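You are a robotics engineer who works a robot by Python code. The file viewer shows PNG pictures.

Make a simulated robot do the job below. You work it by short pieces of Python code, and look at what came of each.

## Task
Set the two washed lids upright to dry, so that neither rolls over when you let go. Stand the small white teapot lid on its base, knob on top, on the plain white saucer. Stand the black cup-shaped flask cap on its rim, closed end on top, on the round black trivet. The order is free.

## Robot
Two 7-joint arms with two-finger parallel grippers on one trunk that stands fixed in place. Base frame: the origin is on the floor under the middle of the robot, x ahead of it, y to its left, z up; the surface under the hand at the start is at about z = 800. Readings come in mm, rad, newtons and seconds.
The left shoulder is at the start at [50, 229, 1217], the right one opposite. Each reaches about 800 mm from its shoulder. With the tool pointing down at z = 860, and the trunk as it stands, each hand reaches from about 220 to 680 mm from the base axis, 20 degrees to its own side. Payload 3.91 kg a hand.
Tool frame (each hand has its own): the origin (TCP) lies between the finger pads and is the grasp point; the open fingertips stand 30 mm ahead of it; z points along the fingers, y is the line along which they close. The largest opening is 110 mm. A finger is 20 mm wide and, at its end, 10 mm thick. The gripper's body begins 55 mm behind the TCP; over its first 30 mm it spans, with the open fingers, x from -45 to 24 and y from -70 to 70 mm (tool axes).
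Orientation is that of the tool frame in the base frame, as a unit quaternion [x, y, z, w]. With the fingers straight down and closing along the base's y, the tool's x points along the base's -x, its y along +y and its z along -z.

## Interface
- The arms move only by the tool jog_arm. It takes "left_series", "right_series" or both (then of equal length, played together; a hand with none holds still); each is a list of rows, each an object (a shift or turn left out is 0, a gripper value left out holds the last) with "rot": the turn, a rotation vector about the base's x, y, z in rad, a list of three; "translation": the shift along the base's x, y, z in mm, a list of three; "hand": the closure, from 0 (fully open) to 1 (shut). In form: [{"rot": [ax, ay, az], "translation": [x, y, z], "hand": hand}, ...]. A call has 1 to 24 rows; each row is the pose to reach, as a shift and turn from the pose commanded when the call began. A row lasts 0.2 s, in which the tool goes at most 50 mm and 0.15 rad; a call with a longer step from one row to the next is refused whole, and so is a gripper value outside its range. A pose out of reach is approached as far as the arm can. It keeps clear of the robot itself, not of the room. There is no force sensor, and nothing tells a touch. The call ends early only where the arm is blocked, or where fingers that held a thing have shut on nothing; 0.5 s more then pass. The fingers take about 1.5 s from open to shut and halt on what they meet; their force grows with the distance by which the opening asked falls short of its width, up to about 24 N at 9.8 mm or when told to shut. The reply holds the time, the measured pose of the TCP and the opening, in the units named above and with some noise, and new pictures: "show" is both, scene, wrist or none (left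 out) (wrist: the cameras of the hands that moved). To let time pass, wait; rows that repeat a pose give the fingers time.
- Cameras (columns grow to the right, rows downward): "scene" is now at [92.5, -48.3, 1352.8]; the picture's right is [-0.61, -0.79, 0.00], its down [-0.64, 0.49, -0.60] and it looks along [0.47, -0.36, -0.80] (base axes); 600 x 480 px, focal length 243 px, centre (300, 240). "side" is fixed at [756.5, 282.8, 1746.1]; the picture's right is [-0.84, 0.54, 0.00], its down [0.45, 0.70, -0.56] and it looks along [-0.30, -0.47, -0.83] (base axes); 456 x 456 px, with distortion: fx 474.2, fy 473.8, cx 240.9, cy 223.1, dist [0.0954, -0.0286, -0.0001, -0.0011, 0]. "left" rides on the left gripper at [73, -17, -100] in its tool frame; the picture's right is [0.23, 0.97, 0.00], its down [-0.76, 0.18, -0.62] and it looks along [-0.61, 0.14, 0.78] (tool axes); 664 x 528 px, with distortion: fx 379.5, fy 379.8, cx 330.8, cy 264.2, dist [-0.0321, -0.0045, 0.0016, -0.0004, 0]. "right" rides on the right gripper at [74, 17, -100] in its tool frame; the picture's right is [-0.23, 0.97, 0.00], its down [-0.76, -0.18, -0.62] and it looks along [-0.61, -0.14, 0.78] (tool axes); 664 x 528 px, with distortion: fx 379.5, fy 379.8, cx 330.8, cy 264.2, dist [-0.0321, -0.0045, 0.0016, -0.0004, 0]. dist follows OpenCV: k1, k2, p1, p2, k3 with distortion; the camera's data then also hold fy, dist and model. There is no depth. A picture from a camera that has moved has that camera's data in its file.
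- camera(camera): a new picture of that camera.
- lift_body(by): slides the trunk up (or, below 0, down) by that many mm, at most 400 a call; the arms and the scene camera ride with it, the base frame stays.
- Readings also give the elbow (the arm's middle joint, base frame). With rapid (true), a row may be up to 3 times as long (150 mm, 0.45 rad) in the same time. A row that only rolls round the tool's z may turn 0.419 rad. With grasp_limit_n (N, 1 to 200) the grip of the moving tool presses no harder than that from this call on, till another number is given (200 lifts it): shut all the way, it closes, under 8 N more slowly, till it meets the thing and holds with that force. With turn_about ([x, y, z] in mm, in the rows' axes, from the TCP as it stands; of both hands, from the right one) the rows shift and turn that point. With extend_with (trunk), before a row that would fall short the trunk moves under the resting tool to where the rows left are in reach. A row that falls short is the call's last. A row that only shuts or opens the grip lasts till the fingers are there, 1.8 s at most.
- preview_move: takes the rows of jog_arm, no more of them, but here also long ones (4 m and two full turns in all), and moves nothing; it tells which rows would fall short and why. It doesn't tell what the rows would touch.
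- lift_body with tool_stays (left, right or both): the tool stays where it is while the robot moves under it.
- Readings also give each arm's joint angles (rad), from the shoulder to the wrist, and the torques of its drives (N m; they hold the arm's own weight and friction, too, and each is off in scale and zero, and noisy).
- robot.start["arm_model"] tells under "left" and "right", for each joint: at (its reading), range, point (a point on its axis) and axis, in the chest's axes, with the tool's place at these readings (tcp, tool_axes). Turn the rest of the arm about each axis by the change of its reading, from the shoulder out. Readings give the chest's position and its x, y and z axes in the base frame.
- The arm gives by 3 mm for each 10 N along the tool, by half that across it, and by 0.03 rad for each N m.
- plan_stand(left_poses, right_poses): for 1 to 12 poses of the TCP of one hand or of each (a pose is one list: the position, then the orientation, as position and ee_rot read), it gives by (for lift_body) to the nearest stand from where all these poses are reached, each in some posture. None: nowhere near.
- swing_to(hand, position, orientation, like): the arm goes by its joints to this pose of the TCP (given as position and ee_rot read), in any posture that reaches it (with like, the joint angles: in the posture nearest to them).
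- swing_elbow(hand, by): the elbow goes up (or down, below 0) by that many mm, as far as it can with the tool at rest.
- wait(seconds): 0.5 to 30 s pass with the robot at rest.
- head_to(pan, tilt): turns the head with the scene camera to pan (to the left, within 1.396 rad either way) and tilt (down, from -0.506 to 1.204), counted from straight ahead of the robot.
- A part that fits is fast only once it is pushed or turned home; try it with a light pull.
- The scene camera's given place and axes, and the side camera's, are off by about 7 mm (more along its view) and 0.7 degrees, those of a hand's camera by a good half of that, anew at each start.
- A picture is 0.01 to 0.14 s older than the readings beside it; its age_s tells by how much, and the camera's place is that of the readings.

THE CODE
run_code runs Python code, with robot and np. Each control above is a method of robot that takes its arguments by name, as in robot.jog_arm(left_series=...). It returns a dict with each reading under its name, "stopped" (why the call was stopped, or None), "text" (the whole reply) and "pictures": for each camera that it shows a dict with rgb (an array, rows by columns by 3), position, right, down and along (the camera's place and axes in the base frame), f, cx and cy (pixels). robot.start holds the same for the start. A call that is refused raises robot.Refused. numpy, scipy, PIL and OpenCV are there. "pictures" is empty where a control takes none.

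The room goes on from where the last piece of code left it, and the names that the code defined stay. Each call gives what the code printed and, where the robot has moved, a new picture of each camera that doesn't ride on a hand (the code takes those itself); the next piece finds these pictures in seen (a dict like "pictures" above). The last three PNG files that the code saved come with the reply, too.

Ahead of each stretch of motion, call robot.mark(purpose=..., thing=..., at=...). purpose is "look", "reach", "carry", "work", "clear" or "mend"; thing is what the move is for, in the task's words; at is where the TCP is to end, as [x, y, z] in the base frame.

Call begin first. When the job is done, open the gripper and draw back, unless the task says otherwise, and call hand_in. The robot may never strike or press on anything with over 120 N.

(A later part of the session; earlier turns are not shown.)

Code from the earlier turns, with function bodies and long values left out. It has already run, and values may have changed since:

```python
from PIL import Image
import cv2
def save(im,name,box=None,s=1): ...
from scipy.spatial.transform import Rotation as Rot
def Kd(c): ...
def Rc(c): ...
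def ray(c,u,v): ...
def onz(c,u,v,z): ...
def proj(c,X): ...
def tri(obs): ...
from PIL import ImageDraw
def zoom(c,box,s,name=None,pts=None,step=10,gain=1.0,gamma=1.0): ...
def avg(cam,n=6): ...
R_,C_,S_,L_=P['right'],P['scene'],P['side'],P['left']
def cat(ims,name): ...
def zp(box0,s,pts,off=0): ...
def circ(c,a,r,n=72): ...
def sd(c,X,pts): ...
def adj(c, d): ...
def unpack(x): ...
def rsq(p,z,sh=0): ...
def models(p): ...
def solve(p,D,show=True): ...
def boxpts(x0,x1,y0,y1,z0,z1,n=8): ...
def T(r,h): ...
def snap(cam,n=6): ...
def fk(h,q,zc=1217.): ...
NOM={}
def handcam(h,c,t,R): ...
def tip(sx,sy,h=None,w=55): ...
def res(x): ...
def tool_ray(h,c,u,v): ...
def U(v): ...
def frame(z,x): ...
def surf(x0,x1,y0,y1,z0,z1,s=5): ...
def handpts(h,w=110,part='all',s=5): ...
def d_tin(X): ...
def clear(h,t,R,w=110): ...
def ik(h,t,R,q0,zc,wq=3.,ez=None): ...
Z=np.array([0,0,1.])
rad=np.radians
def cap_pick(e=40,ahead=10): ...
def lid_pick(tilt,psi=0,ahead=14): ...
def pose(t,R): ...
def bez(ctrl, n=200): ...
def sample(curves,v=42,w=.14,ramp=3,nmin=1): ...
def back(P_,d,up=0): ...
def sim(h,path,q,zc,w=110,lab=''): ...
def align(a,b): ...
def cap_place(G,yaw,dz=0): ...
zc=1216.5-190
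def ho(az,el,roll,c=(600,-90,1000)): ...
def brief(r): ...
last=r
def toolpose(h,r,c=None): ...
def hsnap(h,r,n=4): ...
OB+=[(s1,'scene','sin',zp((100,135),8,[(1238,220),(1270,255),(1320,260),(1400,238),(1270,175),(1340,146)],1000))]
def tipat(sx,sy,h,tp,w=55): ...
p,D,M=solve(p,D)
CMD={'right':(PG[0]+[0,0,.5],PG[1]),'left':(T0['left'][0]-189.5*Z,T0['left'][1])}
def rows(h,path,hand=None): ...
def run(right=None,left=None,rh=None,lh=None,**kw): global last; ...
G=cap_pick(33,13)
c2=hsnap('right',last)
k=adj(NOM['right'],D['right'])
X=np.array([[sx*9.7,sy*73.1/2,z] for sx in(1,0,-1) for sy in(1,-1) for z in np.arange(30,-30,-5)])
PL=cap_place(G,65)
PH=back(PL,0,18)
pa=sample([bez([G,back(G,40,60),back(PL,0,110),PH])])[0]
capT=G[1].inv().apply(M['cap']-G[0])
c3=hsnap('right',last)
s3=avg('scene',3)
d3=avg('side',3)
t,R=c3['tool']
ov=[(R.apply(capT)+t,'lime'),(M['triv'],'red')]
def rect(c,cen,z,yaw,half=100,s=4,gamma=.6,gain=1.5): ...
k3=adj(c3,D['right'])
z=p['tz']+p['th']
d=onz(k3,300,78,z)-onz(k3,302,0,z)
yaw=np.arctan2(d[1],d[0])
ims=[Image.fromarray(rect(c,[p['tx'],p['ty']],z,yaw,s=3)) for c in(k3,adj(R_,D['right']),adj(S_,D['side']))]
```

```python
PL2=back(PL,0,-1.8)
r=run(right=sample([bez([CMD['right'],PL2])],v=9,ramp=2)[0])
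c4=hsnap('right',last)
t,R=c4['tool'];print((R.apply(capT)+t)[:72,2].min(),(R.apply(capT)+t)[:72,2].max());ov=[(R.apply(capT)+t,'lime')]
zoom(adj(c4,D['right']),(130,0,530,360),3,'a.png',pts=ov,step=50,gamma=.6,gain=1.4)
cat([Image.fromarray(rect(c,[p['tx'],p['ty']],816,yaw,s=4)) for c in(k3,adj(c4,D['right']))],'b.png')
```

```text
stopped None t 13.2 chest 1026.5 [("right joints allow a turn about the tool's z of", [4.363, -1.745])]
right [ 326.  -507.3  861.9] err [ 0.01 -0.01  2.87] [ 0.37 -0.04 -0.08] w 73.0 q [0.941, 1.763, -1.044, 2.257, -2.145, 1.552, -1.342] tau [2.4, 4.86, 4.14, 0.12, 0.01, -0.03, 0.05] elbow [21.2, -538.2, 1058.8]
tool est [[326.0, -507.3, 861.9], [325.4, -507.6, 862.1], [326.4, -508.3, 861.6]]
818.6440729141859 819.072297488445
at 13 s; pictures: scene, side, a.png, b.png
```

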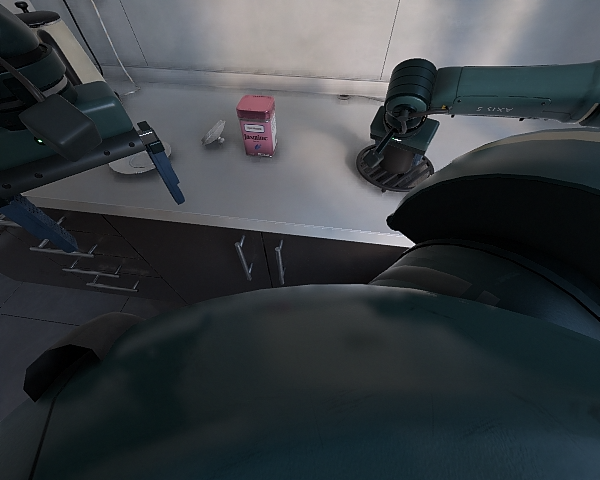

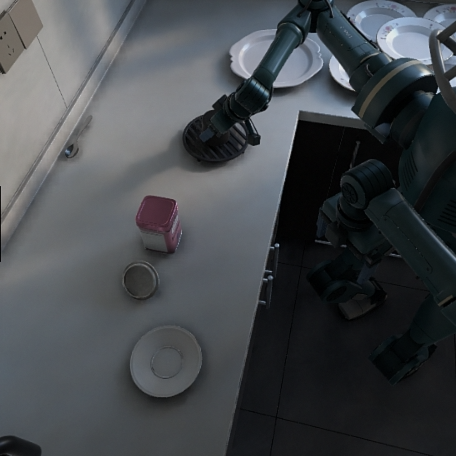

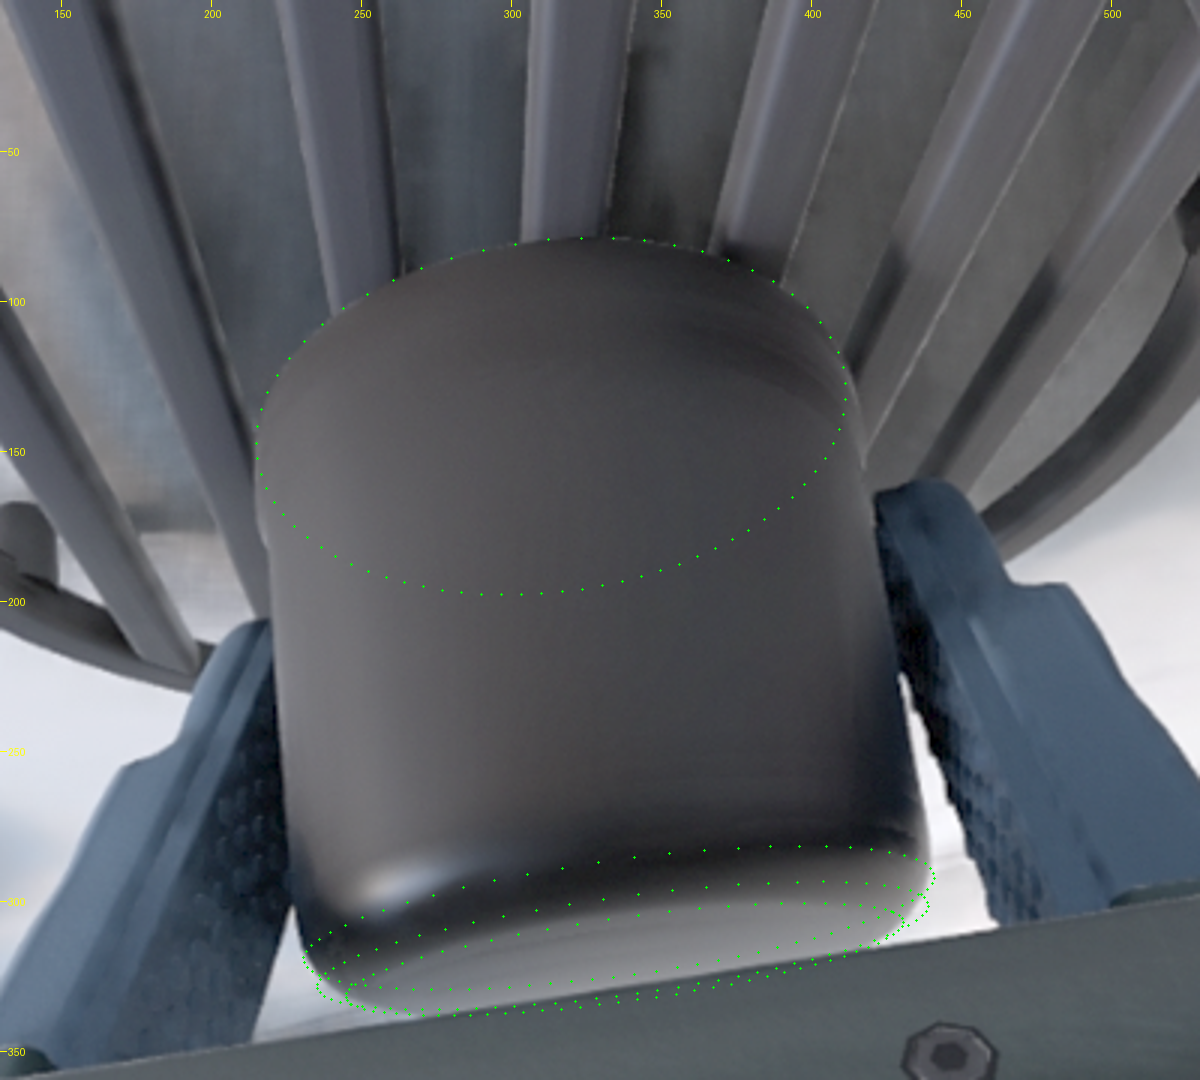

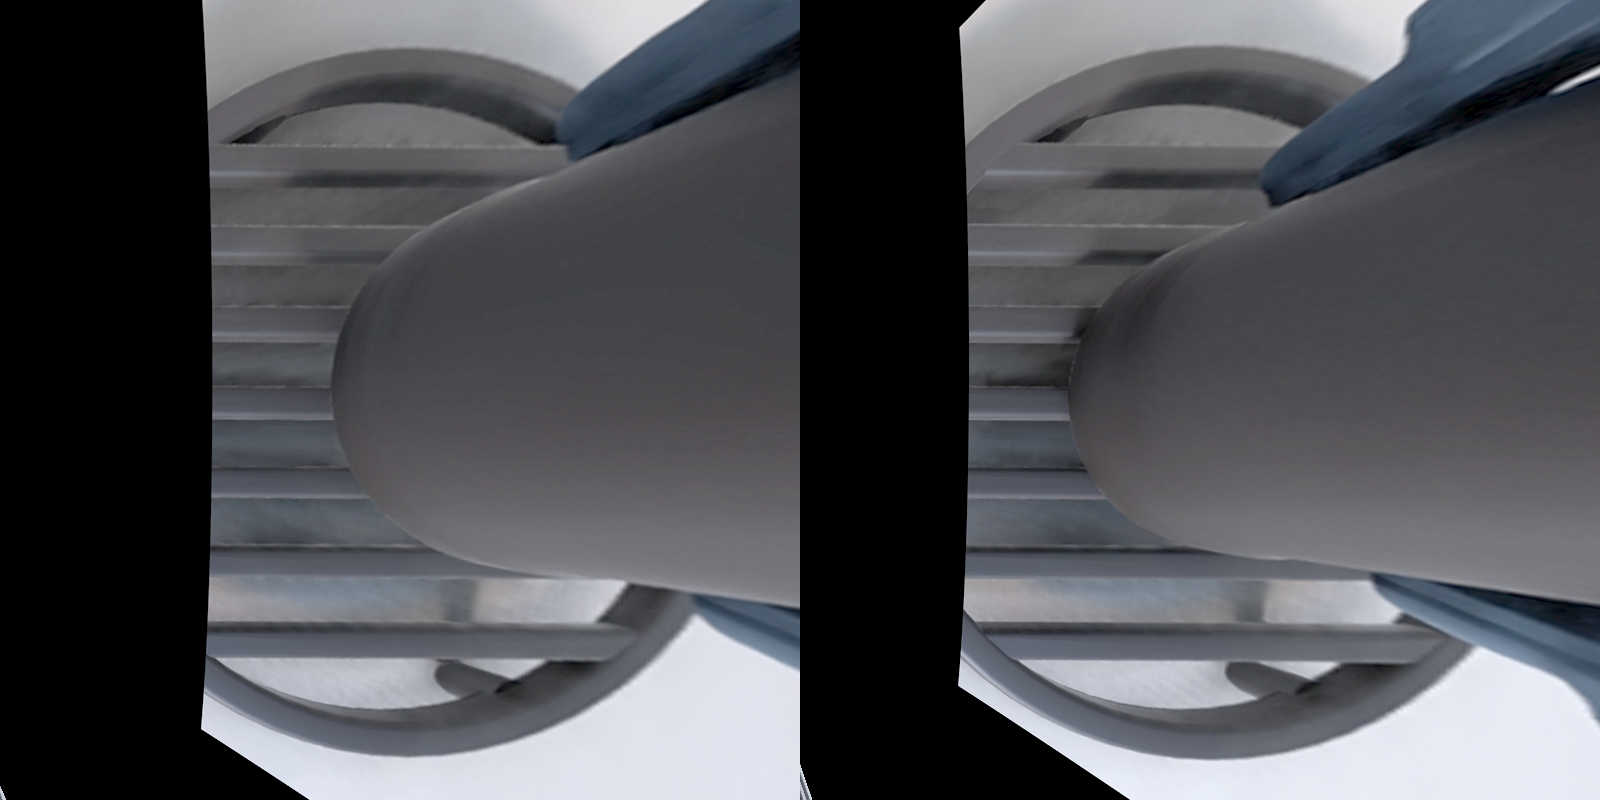

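```python
GL=lid_pick(16,10,19);PGL=back(GL,75)
UP=back(PL2,95,10)
def chain(*cs):
    return np.vstack([c[0] for c in cs]),Rot.concatenate([c[1] for c in cs])
pa1=sample([bez([PL2,UP])],v=35,ramp=2)[0]
pa2=sample([bez([UP,back(UP,10,50),back(PGL,60,70),PGL])])[0]
print([clear('right',*x)['tin'].item() for x in pa2],clear('right',*GL),[round(x[0][2]) for x in pa1+pa2])
pv=robot.preview_move(right_series=rows('right',pa1+pa2+[GL]))['text'];print(pv)
robot.mark(purpose='clear',thing='black cup-shaped flask cap',at=UP[0].round(1).tolist())
r=run(right=[PL2]+pa1,rh=0.0)
if r['stopped'] is None and pv.startswith('every'):
    robot.mark(purpose='reach',thing='small white teapot lid',at=GL[0].round(1).tolist())
    r=run(right=pa2)
c5=hsnap('right',last)
ov=[(M[k],col) for k,col in [('srim','red'),('sin','red'),('lrim','cyan'),('lfl','red'),('knob','yellow'),('tin','yellow')]]
zoom(adj(c5,D['right']),(0,0,664,400),2,'a.png',pts=ov,step=50,gamma=.7)
```

```text
[205.7, 192.0, 171.2, 147.4, 124.7, 104.9, 88.5, 76.4, 69.7, 67.4, 60.9, 50.4, 36.3, 38.6, 42.1, 41.3] {'tin': np.float64(17.7), 'table': np.float64(8.6)} [869, 890, 916, 936, 947, 957, 969, 981, 989, 995, 999, 1002, 1003, 1002, 999, 994, 986, 971, 950, 930, 920]
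right hand would fall short: row 18, 19, 20, 21, 22 (row 18: joint 1, 2 at its end (1 is at the shoulder); short by 10.0 mm and 0.035 rad; another posture of the arm reaches the last pose; with extend_with the robot looks for a place from which the rows are in reach)
stopped None t 15.5 chest 1026.4 [("right joints allow a turn about the tool's z of", [4.363, -1.571])]
right [ 308.4 -455.6  946.7] err [ 1.08 -0.02  0.19] [-0.11  0.16  0.  ] w 109.9 q [1.072, 1.669, -0.78, 2.379, -1.93, 1.941, -1.335] tau [4.74, 4.22, 5.44, -1.25, -0.65, 0.18, -0.01] elbow [43.4, -538.3, 1046.3]
tool est [[308.4, -455.6, 946.7], [308.2, -454.4, 947.5], [308.4, -455.7, 946.5]]
at 16 s; pictures: scene, side, a.png
```

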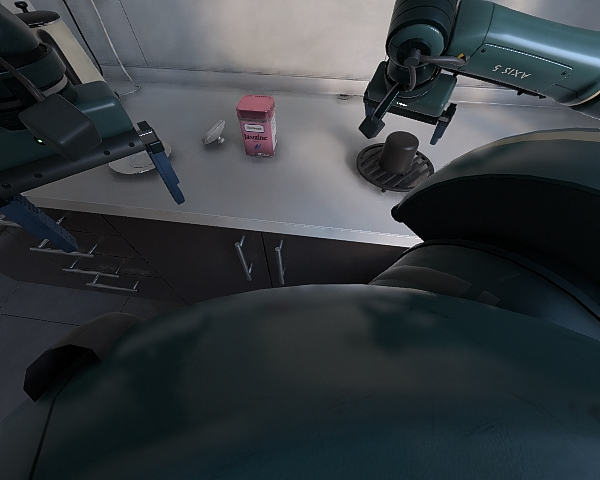

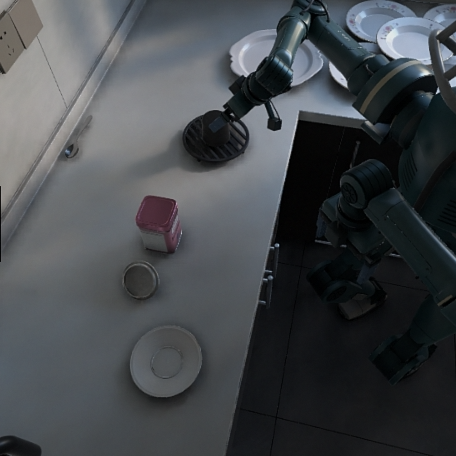

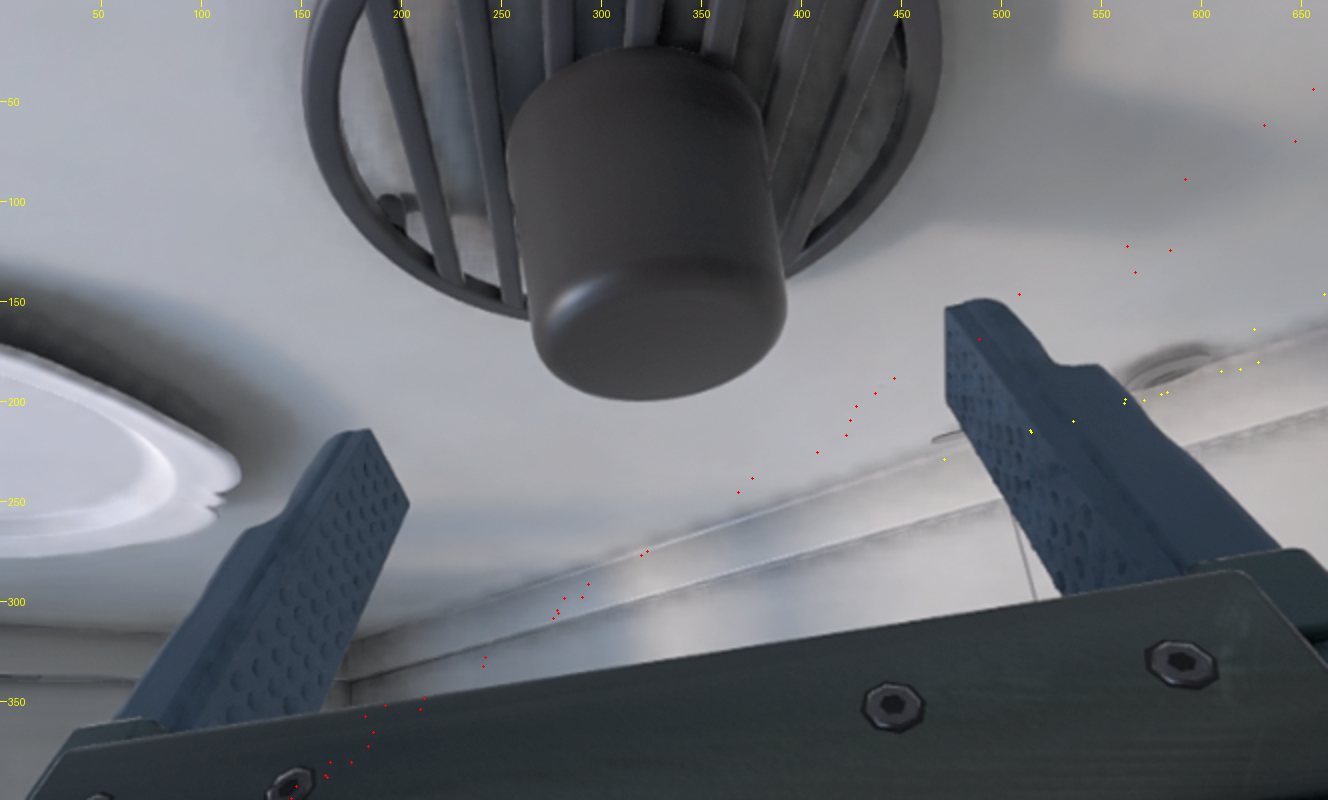

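```python
qn=np.array(last['right_joint angles'])
print('same',robot.preview_move(right_series=rows('right',pa2+[GL]))['text'])
for d,up in((75,0),(100,0),(130,10)):
    Pp=back(GL,d,up)
    q1,e,el=ik('right',*Pp,np.array([1.7,.55,-1.5,1.0,-1.4,1.25,-.1]),zc,wq=1);print(q1,e,el)
    path=[]
    for s in np.linspace(0,1,20)[1:]:
        t,R,_=fk('right',qn+(q1-qn)*s,zc);path.append((t,Rot.from_matrix(R)))
    print([x[0].round().tolist() for x in path[::2]],[clear('right',*x)['tin'].item() for x in path])
    print(robot.preview_move(right_series=rows('right',path+[PGL,GL]))['text'])
```

```text
same right hand would fall short: row 13, 14, 15, 16, 17 (row 13: joint 1, 2 at its end (1 is at the shoulder); short by 11.0 mm and 0.035 rad; another posture of the arm reaches the last pose; with extend_with the robot looks for a place from which the rows are in reach)
[ 1.72  0.5  -1.6   0.99 -1.6   1.39  0.01] 1.9052338711913644e-06 [ 329.14 -358.93 1067.67]
[[329.0, -451.0, 938.0], [371.0, -436.0, 921.0], [413.0, -416.0, 907.0], [453.0, -392.0, 896.0], [492.0, -366.0, 888.0], [529.0, -337.0, 884.0], [565.0, -308.0, 885.0], [598.0, -280.0, 890.0], [629.0, -254.0, 901.0], [659.0, -229.0, 920.0]] [187.2, 167.4, 147.9, 129.0, 109.9, 90.7, 71.3, 51.9, 32.5, 12.8, -4.4, -12.2, -9.1, -6.1, -3.7, -1.8, 9.5, 25.2, 41.3]
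every row is in reach
[ 1.78  0.51 -1.63  1.02 -1.56  1.42  0.02] 3.929075423165799e-06 [ 324.46 -363.22 1082.66]
[[329.0, -450.0, 938.0], [369.0, -435.0, 922.0], [410.0, -415.0, 910.0], [450.0, -391.0, 901.0], [488.0, -364.0, 896.0], [525.0, -336.0, 895.0], [559.0, -307.0, 898.0], [592.0, -279.0, 907.0], [622.0, -254.0, 921.0], [651.0, -230.0, 943.0]] [187.6, 168.0, 148.8, 129.9, 110.9, 91.7, 72.5, 53.2, 34.1, 14.5, -3.9, -15.4, -12.2, -9.2, -6.3, -4.5, 8.5, 24.8, 41.2]
every row is in reach
[ 1.88  0.51 -1.69  1.02 -1.48  1.45  0.02] 8.29226659835192e-06 [ 317.39 -363.78 1109.16]
[[328.0, -450.0, 938.0], [368.0, -434.0, 924.0], [408.0, -413.0, 913.0], [447.0, -388.0, 907.0], [484.0, -360.0, 906.0], [520.0, -332.0, 909.0], [553.0, -304.0, 917.0], [585.0, -277.0, 932.0], [615.0, -253.0, 953.0], [642.0, -231.0, 982.0]] [187.8, 168.3, 149.0, 129.9, 110.7, 91.3, 71.9, 52.6, 33.5, 14.1, -4.7, -19.9, -16.8, -13.2, -8.8, 0.7, 14.2, 33.4, 54.0]
every row is in reach
at 16 s; pictures: scene, side
```

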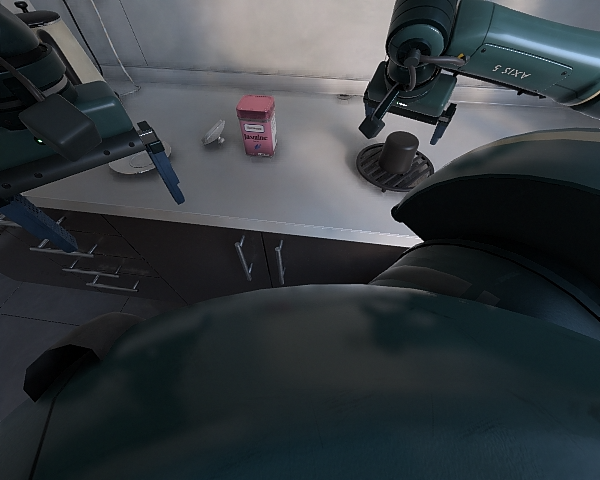

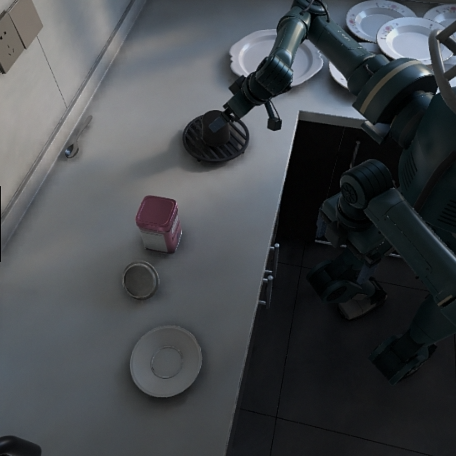

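```python
def mix(Ra,Rb,s): return Rot.from_rotvec((Rb*Ra.inv()).as_rotvec()*s)*Ra
cands=[]
for c1_,s,c2_ in [((430,-380,947),.4,back(PGL,70,50)),((430,-340,947),.5,back(PGL,70,40)),((430,-300,947),.5,back(PGL,70,30)),((420,-260,950),.6,back(PGL,70,20)),((430,-340,965),.8,back(PGL,70,30))]:
    pa=sample([bez([UP,(np.array(c1_,float),mix(UP[1],PGL[1],s)),c2_,PGL])])[0];cands.append(pa)
    print(c1_,len(pa),min(clear('right',*x)['tin'].item() for x in pa),robot.preview_move(right_series=rows('right',pa+[GL]))['text'])
```

```text
(430, -380, 947) 15 33.9 every row is in reach
(430, -340, 947) 15 31.0 every row is in reach
(430, -300, 947) 15 28.4 right hand would fall short: row 13, 14, 15, 16 (row 13: joint 1, 2 at its end (1 is at the shoulder); short by 31.0 mm and 0.087 rad; another posture of the arm reaches the last pose; with extend_with the robot looks for a place from which the rows are in reach)
(420, -260, 950) 15 25.2 right hand would fall short: row 13, 14, 15, 16 (row 13: joint 1, 2 at its end (1 is at the shoulder); short by 26.0 mm and 0.052 rad; another posture of the arm reaches the last pose; with extend_with the robot looks for a place from which the rows are in reach)
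(430, -340, 965) 17 27.2 every row is in reach
at 16 s; pictures: scene, side
```

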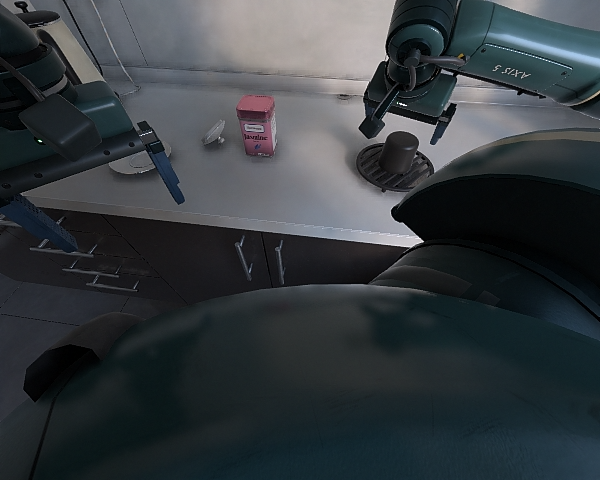

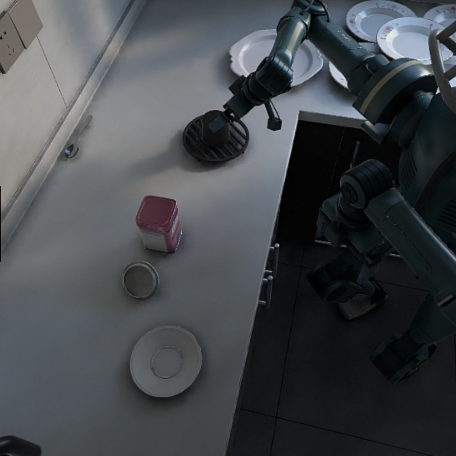

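```python
robot.mark(purpose='reach',thing='small white teapot lid',at=GL[0].round(1).tolist())
r=run(right=cands[0])
c5=hsnap('right',last)
ov=[(M[k],col) for k,col in [('lrim','cyan'),('lfl','red'),('knob','yellow')]]
zoom(adj(c5,D['right']),(0,0,664,400),2,'a.png',pts=ov,step=50,gamma=.7)
zoom(c5,(215,30,435,260),5,'b.png',step=20,gamma=.8,gain=1.5)
```

```text
stopped None t 19.5 chest 1026.2 [("right joints allow a turn about the tool's z of", [2.967, -2.967])]
right [ 657.8 -231.7  918.7] err [-0.73 -2.48 -0.98] [-0.13 -0.13 -0.02] w 109.9 q [1.642, 0.501, -1.44, 1.002, -1.731, 1.457, 0.012] tau [17.72, 0.44, 5.23, 0.81, -0.16, -0.34, -0.04] elbow [329.6, -363.0, 1050.8]
tool est [[657.8, -231.7, 918.7], [657.1, -231.7, 918.1], [657.4, -230.4, 918.9]]
at 20 s; pictures: scene, side, a.png, b.png
```

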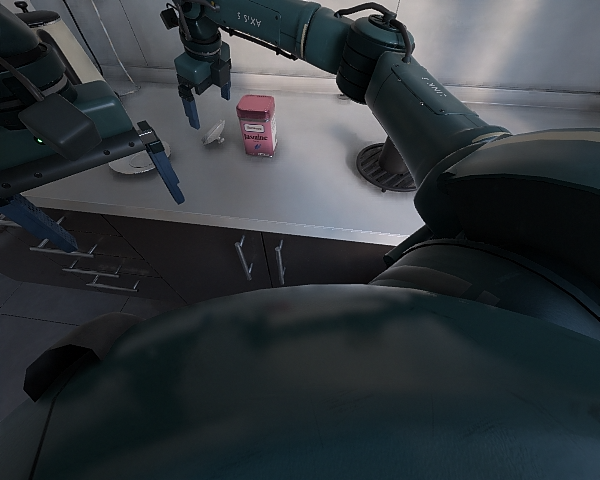

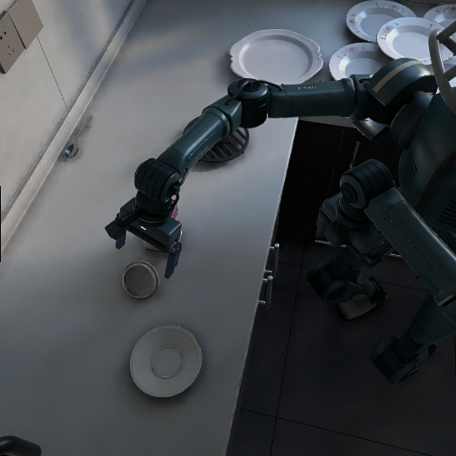

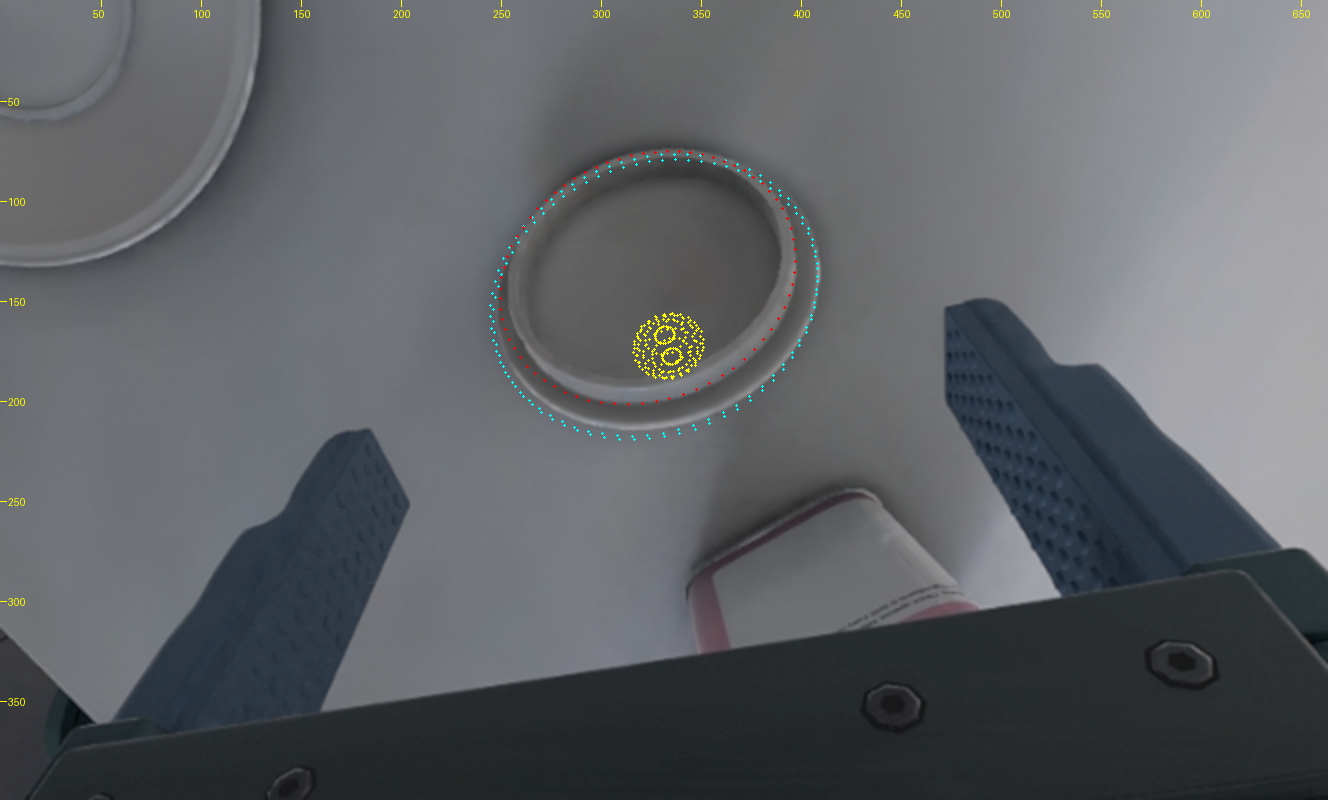

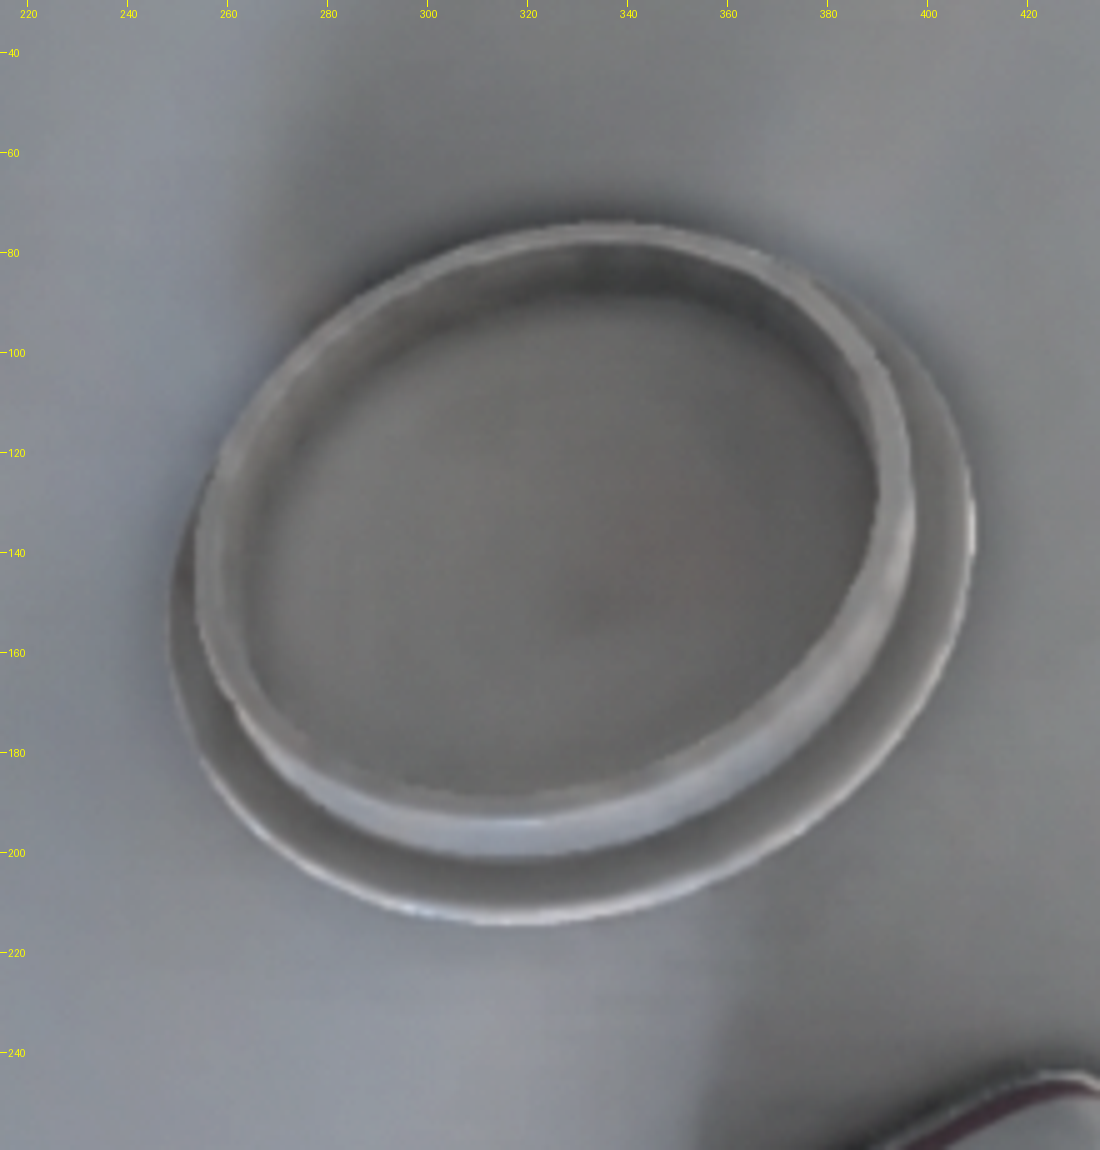

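```python
OB+=[(c5,'right','lrim',zp((215,30),5,[(185,530),(168,620),(180,715),(230,810),(320,880),(420,916),(520,927),(640,912),(760,862),(870,775),(945,670),(977,540),(960,440),(910,355),(860,310)]))]
OB+=[(c5,'right','lfl',zp((215,30),5,[(300,352),(400,275),(500,235),(610,220),(720,237),(810,282),(880,360),(215,470),(195,580),(225,690),(300,770),(400,811),(500,821),(620,803)]))]
OB+=[(c5,'right','srim',zp((0,0),2,[(30,267),(110,256),(180,218),(235,150),(258,80),(262,20)]))]
OB=[o for o in OB if not(o[0] is S_ and o[2]=='lfl')]
p,D,M=solve(p,D)
GL=lid_pick(16,10,18);kt=GL[1].inv().apply(M['lid_k']);print(GL[0],clear('right',*GL,100),kt)
ov=[(M[k],col) for k,col in [('lrim','cyan'),('lfl','red'),('srim','red'),('sin','red')]]
zoom(adj(c5,D['right']),(0,0,440,240),3,'a.png',pts=ov,step=50,gamma=.7)
```

```text
tz 800.34±0.56; sx 720.91±0.52; sy -50.54±0.48; sh 18.64±0.75; sr 69.70±0.25; sih 4.43±0.88; sir 31.50±0.32; tx 327.93±0.68; ty -514.22±1.12; th 18.23±1.43; tr 88.93±0.38; cx 538.32±0.29; cy -353.17±0.31; cyaw 0.78±0.01; cr1 36.62±0.21; cr2 34.00±0.22; cL 64.97±0.43; lx 688.22±0.27; ly -227.34±0.20; lyaw -2.54±0.01; ltilt 0.74±0.01; lR 42.50±0.17; lfr 36.36±0.20; lfh 8.43±0.30; ldh 14.59±0.75; lkh 27.82±0.64; lkr 10.63±0.81; nx 593.81±0.66; ny -311.18±0.44; nh 115.38±0.75; nw 37.53±0.25; nyaw 0.78±0.02; fw 9.71±0.12; fy 0.33±0.28; fz 29.57±0.54; lox -0.07±1.28; loy -0.58±0.97; loz 0.20±1.18; rox -0.12±1.08; roy 0.49±1.20; roz -0.33±1.01
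[[ 0.8  1.  -2.4  1.1 -0.6  0.3]
 [-0.5  0.1  0.4  0.3  0.2 -0.2]
 [ 1.9 -2.3 -2.1 -1.  -0.8 -0.7]
 [ 0.8  0.7  0.3 -1.5  0.1 -0. ]]
[('left', 'srim', 0.33), ('left', 'sin', 0.18), ('side', 'srim', 0.39), ('side', 'sin', 0.38), ('scene', 'srim', 0.34), ('right', 'triv', 1.21), ('side', 'triv', 0.27), ('scene', 'triv', 0.28), ('right', 'cap', 0.36), ('scene', 'cap', 0.45), ('side', 'cap', 0.34), ('left', 'cap', 0.57), ('side', 'lrim', 0.36), ('right', 'lbody', 0.44), ('right', 'lfl', 0.39), ('right', 'knob', 0.5), ('scene', 'lbody', 0.53), ('scene', 'knob', 0.21), ('right', 'tin', 0.59), ('scene', 'tin', 0.36), ('side', 'tin', 0.42), ('left', 'tin', 0.66), ('right', 'cap', 1.07), ('scene', 'cap', 0.43), ('scene', 'tin', 0.3), ('scene', 'lbody', 0.43), ('scene', 'triv', 0.3), ('scene', 'srim', 0.24), ('scene', 'sin', 0.35), ('right', 'lrim', 0.51), ('right', 'lfl', 0.44), ('right', 'srim', 0.84)]
[ 682.77 -227.84  846.79] {'tin': np.float64(18.0), 'table': np.float64(8.1)} [-0.85 -0.    0.53]
at 20 s; pictures: a.png
```

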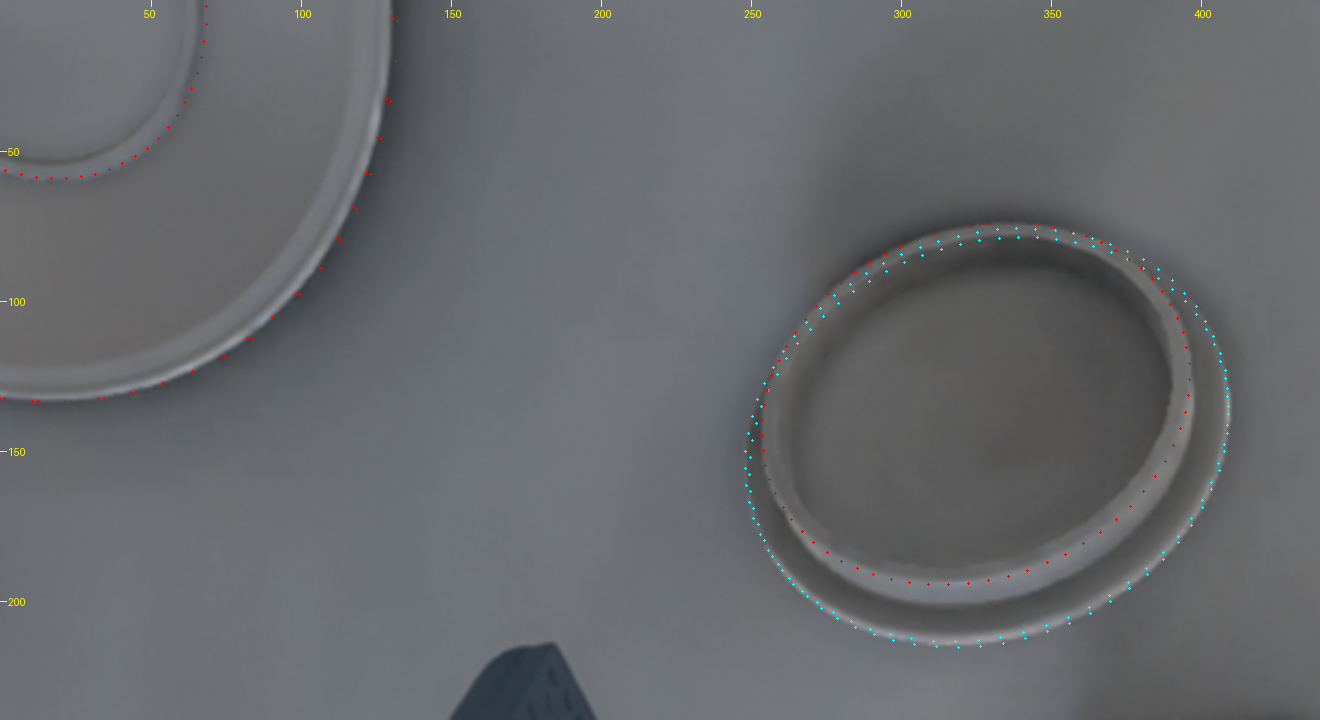

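```python
from scipy.spatial import cKDTree
def lidpts(c,k):
    return np.vstack([circ(c,k,p['lR'],48),circ(c-k*p['lfh'],k,p['lfr'],48)]+[circ(c+k*(1+p['ldh']*(1-q*q)),k,p['lR']*q,48) for q in(.15,.22,.3,.4,.5,.6,.7,.8,.9)])
def knobpts(c,k): return np.vstack([circ(c+k*(p['lkh']+6*np.sin(q)),k,p['lkr']*np.cos(q),24) for q in np.linspace(-1.3,1.3,9)])
TL=48;OFF=np.array([2.5,0,22.5])
def knob_grip(c,k,u):
    u=U(np.array(u)-k*(k@u));z=-(np.cos(rad(TL))*k+np.sin(rad(TL))*u);R=frame(z,-k)
    return c+k*p['lkh']-R.apply(OFF),R
def W(h,P_,w): return P_[1].apply(handpts(h,w))+P_[0]
def dist(a,b): return round(float(cKDTree(a).query(b)[0].min()),1)
cS=np.array([p['sx'],p['sy'],p['tz']+7+p['lfh']])
LP=knob_grip(cS,Z,[50-p['sx'],229-p['sy']+30,0])
qr=np.array(last['right_joint angles']);qL=np.array(last['left_joint angles'])
lidT=GL[1].inv().apply(np.vstack([lidpts(M['lid_c'],M['lid_k']),M['knob']])-GL[0])
for az,el,roll,c in[(55,5,40,(610,-70,1020)),(50,5,35,(620,-70,1010)),(55,0,40,(620,-70,1000))]:
    H=ho(az,el,roll,c);H=(np.array(c)-H[1].apply([0,0,18]),H[1]);k=H[1].apply(kt)
    LG=knob_grip(np.array(c),k,[-.95,.15,-.25]);LPG=back(LG,55)
    RU=back(GL,85)
    cr=chain(bez([GL,back(GL,70),back(GL,120),(back(GL,150,25)[0]+[0,25,0],mix(GL[1],H[1],.15)),(H[0]+[0,-30,10],mix(GL[1],H[1],.7)),H]))
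    cl=bez([CMD['left'],CMD['left'],(CMD['left'][0]+[40,30,20],mix(CMD['left'][1],LPG[1],.3)),back(LPG,50),LPG])
    pr,pl=sample([cr,cl],w=.145,ramp=2)
    print(az,el,roll,'k',k,'Lz',LG[1].apply(Z),len(pr),'hands',min(dist(W('right',a,85),W('left',b,110)) for a,b in zip(pr,pl)),dist(W('right',H,110),W('left',LG,50)),'dome',dist(lidpts(np.array(c),k),W('left',LG,20)),'lid-tin',min(round(d_tin(R.apply(lidT)+t)) for t,R in pr))
    sim('right',pr,qr,zc,85,lab='  R')
    pc=sample([bez([LG,back(LP,0,120),LP])])[0]
    sim('left',pl+[LG]+pc,qL,zc,22,lab='  L')
    print(robot.preview_move(right_series=rows('right',[GL]+pr[1::2]+[H]*2),left_series=rows('left',[CMD['left']]+pl[1::2]+[LPG,LG]))['text'])
    print(robot.preview_move(left_series=rows('left',pl[1::2]+[LPG,LG]+pc[::2]+[LP]))['text'])
```

```text
55 5 40 k [-0.18  0.7   0.69] Lz [ 0.82 -0.53 -0.22] 21 hands 44.1 30.0 dome 2.5 lid-tin 44
  R 21 err 0.0 clear [18.  24.4] q [ 1.04  0.71 -0.88  1.66 -1.21  0.32  1.74] margin [1.31 0.83 1.1  0.83 1.1  0.41 1.27] elbow [ 267. -420.  913.] lowest 911.0
  L 32 err 0.0 clear [185.2  32.7] q [ 1.64  0.01 -1.89  0.85 -1.78  0.63 -2.49] margin [0.89 0.41 0.67 0.41 0.24 0.31 0.5 ] elbow [ 360.  214. 1041.] lowest 1041.0
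every row is in reach
every row is in reach
50 5 35 k [-0.08  0.67  0.74] Lz [ 0.76 -0.57 -0.32] 21 hands 43.8 29.6 dome 2.5 lid-tin 44
  R 21 err 0.0 clear [18.  24.8] q [ 1.15  0.76 -1.09  1.67 -1.37  0.13  2.05] margin [1.32 0.83 1.09 0.83 1.1  0.41 0.95] elbow [ 270. -430.  938.] lowest 916.0
  L 32 err 0.0 clear [185.2  32.7] q [ 1.65  0.01 -1.92  0.85 -1.76  0.62 -2.49] margin [0.93 0.41 0.65 0.5  0.49 0.31 0.51] elbow [ 360.  213. 1043.] lowest 1043.0
every row is in reach
every row is in reach
55 0 40 k [-0.15  0.74  0.65] Lz [ 0.8  -0.56 -0.21] 21 hands 44.8 30.9 dome 2.4 lid-tin 44
  R 21 err 0.0 clear [18.  24.2] q [ 1.07  0.7  -0.92  1.61 -1.27  0.38  1.8 ] margin [1.32 0.83 1.1  0.83 1.09 0.4  1.2 ] elbow [ 272. -417.  918.] lowest 915.0
  L 32 err 0.0 clear [185.2  32.7] q [ 1.61  0.02 -1.84  0.85 -1.83  0.65 -2.5 ] margin [0.91 0.42 0.72 0.41 0.18 0.31 0.49] elbow [ 360.  216. 1035.] lowest 1035.0
every row is in reach
every row is in reach
at 20 s; pictures: scene, side
```

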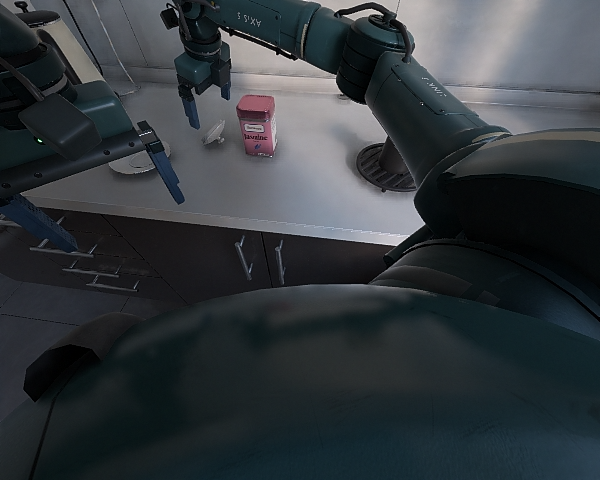

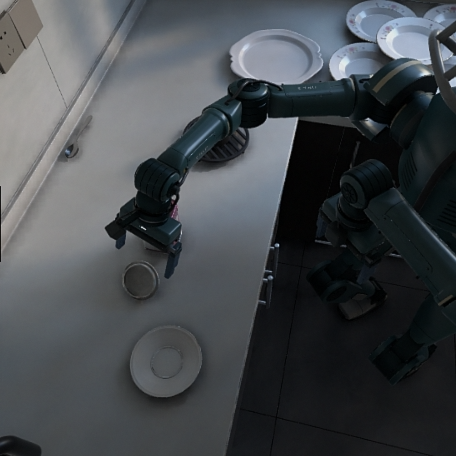

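```python
robot.mark(purpose='reach',thing='small white teapot lid',at=GL[0].round(1).tolist())
GLc=(GL[0]+[.5,.7,.5],GL[1])
pa=sample([bez([CMD['right'],GLc])],v=26)[0]
r=run(right=pa,rh=0.08)
c6=hsnap('right',last);t,R=c6['tool']
print('lid in tool',R.inv().apply(M['lid_c']-t),R.inv().apply(M['lid_k']))
ov=[(M[k],col) for k,col in [('lrim','cyan'),('lfl','red')]]
zoom(adj(c6,D['right']),(130,60,530,360),3,'a.png',pts=ov,step=50,gamma=.7)
```

```text
stopped None t 21.2 chest 1026.2 [("right joints allow a turn about the tool's z of", [3.142, -2.793])]
right [ 683.6 -227.2  847.6] err [ 0.33 -0.06  0.31] [-0.08 -0.11  0.07] w 100.8 q [1.532, 0.407, -1.463, 0.819, -1.761, 1.318, -0.066] tau [18.57, 0.07, 4.94, 1.12, -0.11, -0.34, -0.01] elbow [340.7, -333.1, 1019.0]
tool est [[683.6, -227.2, 847.6], [682.6, -226.8, 846.2], [683.7, -227.7, 847.4]]
lid in tool [-0.84  0.23 18.09] [-0.85 -0.    0.52]
at 21 s; pictures: scene, side, a.png
```

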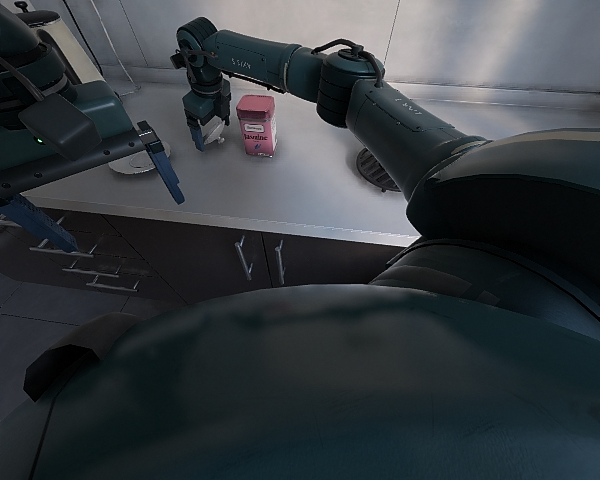

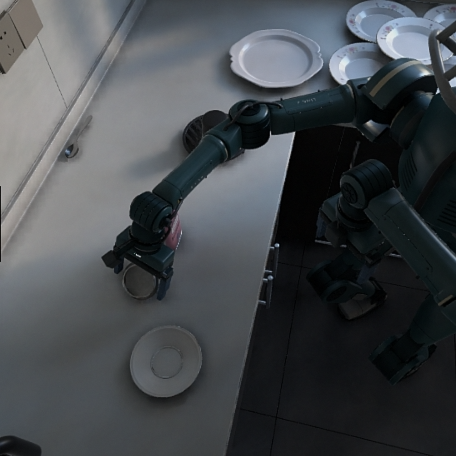

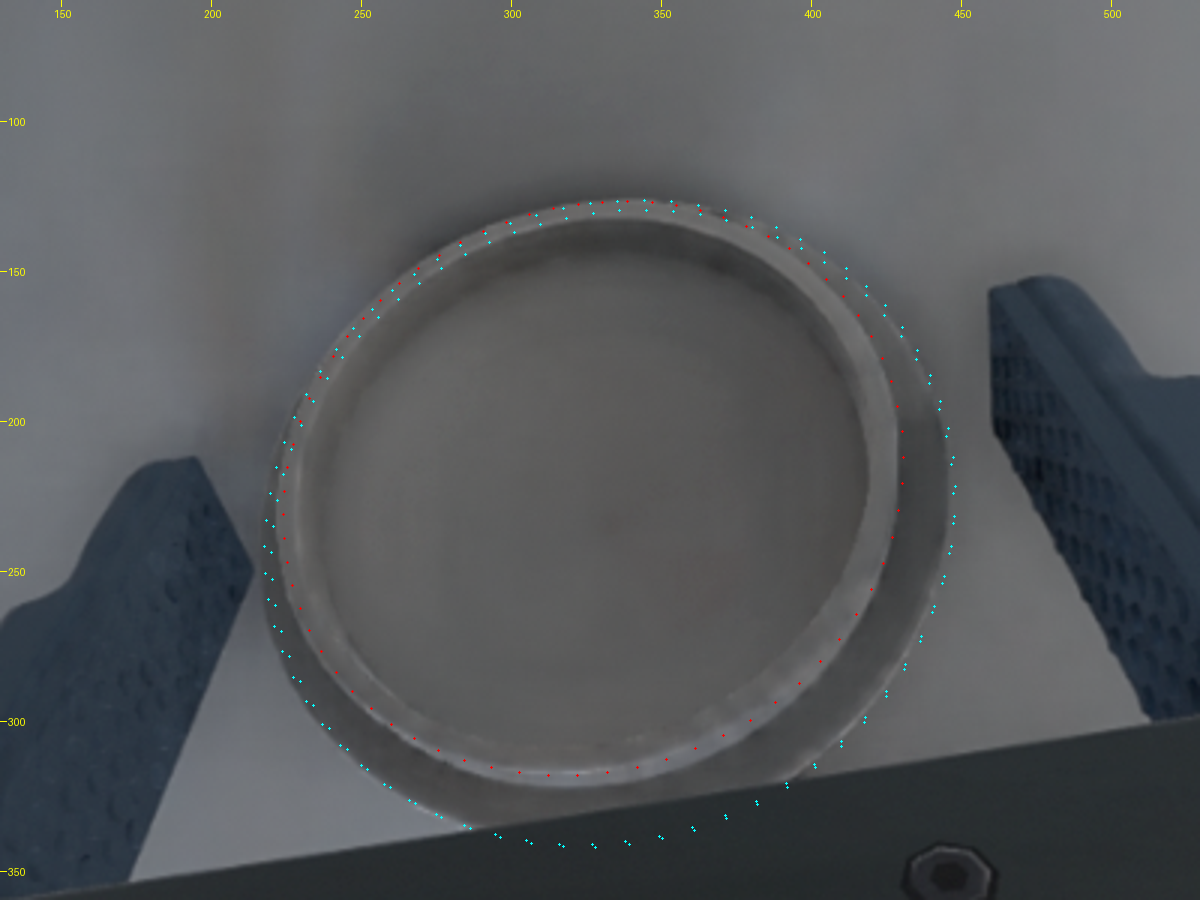

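```python
r=run(right=[GLc],rh=1.0,grasp_limit_n=20)
c7=hsnap('right',last);t,R=c7['tool']
zoom(adj(c7,D['right']),(130,60,530,360),3,'a.png',pts=ov,step=50,gamma=.7)
c=np.array([630,-70,1030.]);H=ho(58,3,38,c);H=(c-H[1].apply([0,0,18]),H[1]);k=H[1].apply(kt)
LG=knob_grip(c,k,[-.95,.15,-.2]);LPG=back(LG,50)
cr=chain(bez([GLc,back(GL,70),back(GL,120),(back(GL,150,25)[0]+[0,25,0],mix(GL[1],H[1],.15)),(H[0]+[0,-30,10],mix(GL[1],H[1],.7)),H]))
cl=bez([CMD['left'],CMD['left'],(CMD['left'][0]+[40,30,20],mix(CMD['left'][1],LPG[1],.3)),back(LPG,50),LPG])
pr,pl=sample([cr,cl],w=.135,ramp=3)
print('k',k,'Lz',LG[1].apply(Z),len(pr),'hands',min(dist(W('right',a,85),W('left',b,110)) for a,b in zip(pr,pl)),'lid-left',min(dist(a[1].apply(lidT)+a[0],W('left',b,50)) for a,b in zip(pr,pl)))
sim('right',pr,np.array(last['right_joint angles']),zc,85,lab='  R');sim('left',pl+[LG],qL,zc,22,lab='  L')
print(robot.preview_move(right_series=rows('right',pr),left_series=rows('left',pl))['text'])
```

```text
stopped None t 22.1 chest 1026.2 [("right joints allow a turn about the tool's z of", [3.142, -2.793])]
right [ 684.4 -227.4  848.1] err [ 1.13 -0.26  0.81] [-0.08 -0.11  0.07] w 84.8 q [1.532, 0.408, -1.463, 0.82, -1.761, 1.319, -0.065] tau [18.69, -0.11, 5.41, 0.57, -0.08, -0.27, -0.09] elbow [343.2, -331.3, 1018.6]
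tool est [[684.4, -227.4, 848.1], [683.0, -228.0, 848.0], [683.5, -228.1, 847.4]]
k [-0.18  0.69  0.7 ] Lz [ 0.83 -0.5  -0.24] 23 hands 42.1 lid-left 40.0
  R 23 err 0.0 clear [18.8 20.5] q [ 1.04  0.61 -0.76  1.52 -1.21  0.52  1.71] margin [1.32 0.82 1.12 0.75 1.08 0.36 1.29] elbow [ 284. -395.  907.] lowest 907.0
  L 24 err 0.0 clear [236.9 152.7] q [ 1.84  0.41 -1.68  1.66 -2.54  0.71 -1.1 ] margin [0.87 0.7  0.76 0.48 0.32 0.31 1.43] elbow [ 332.  334. 1103.] lowest 1103.0
every row is in reach
at 22 s; pictures: scene, side, a.png
```

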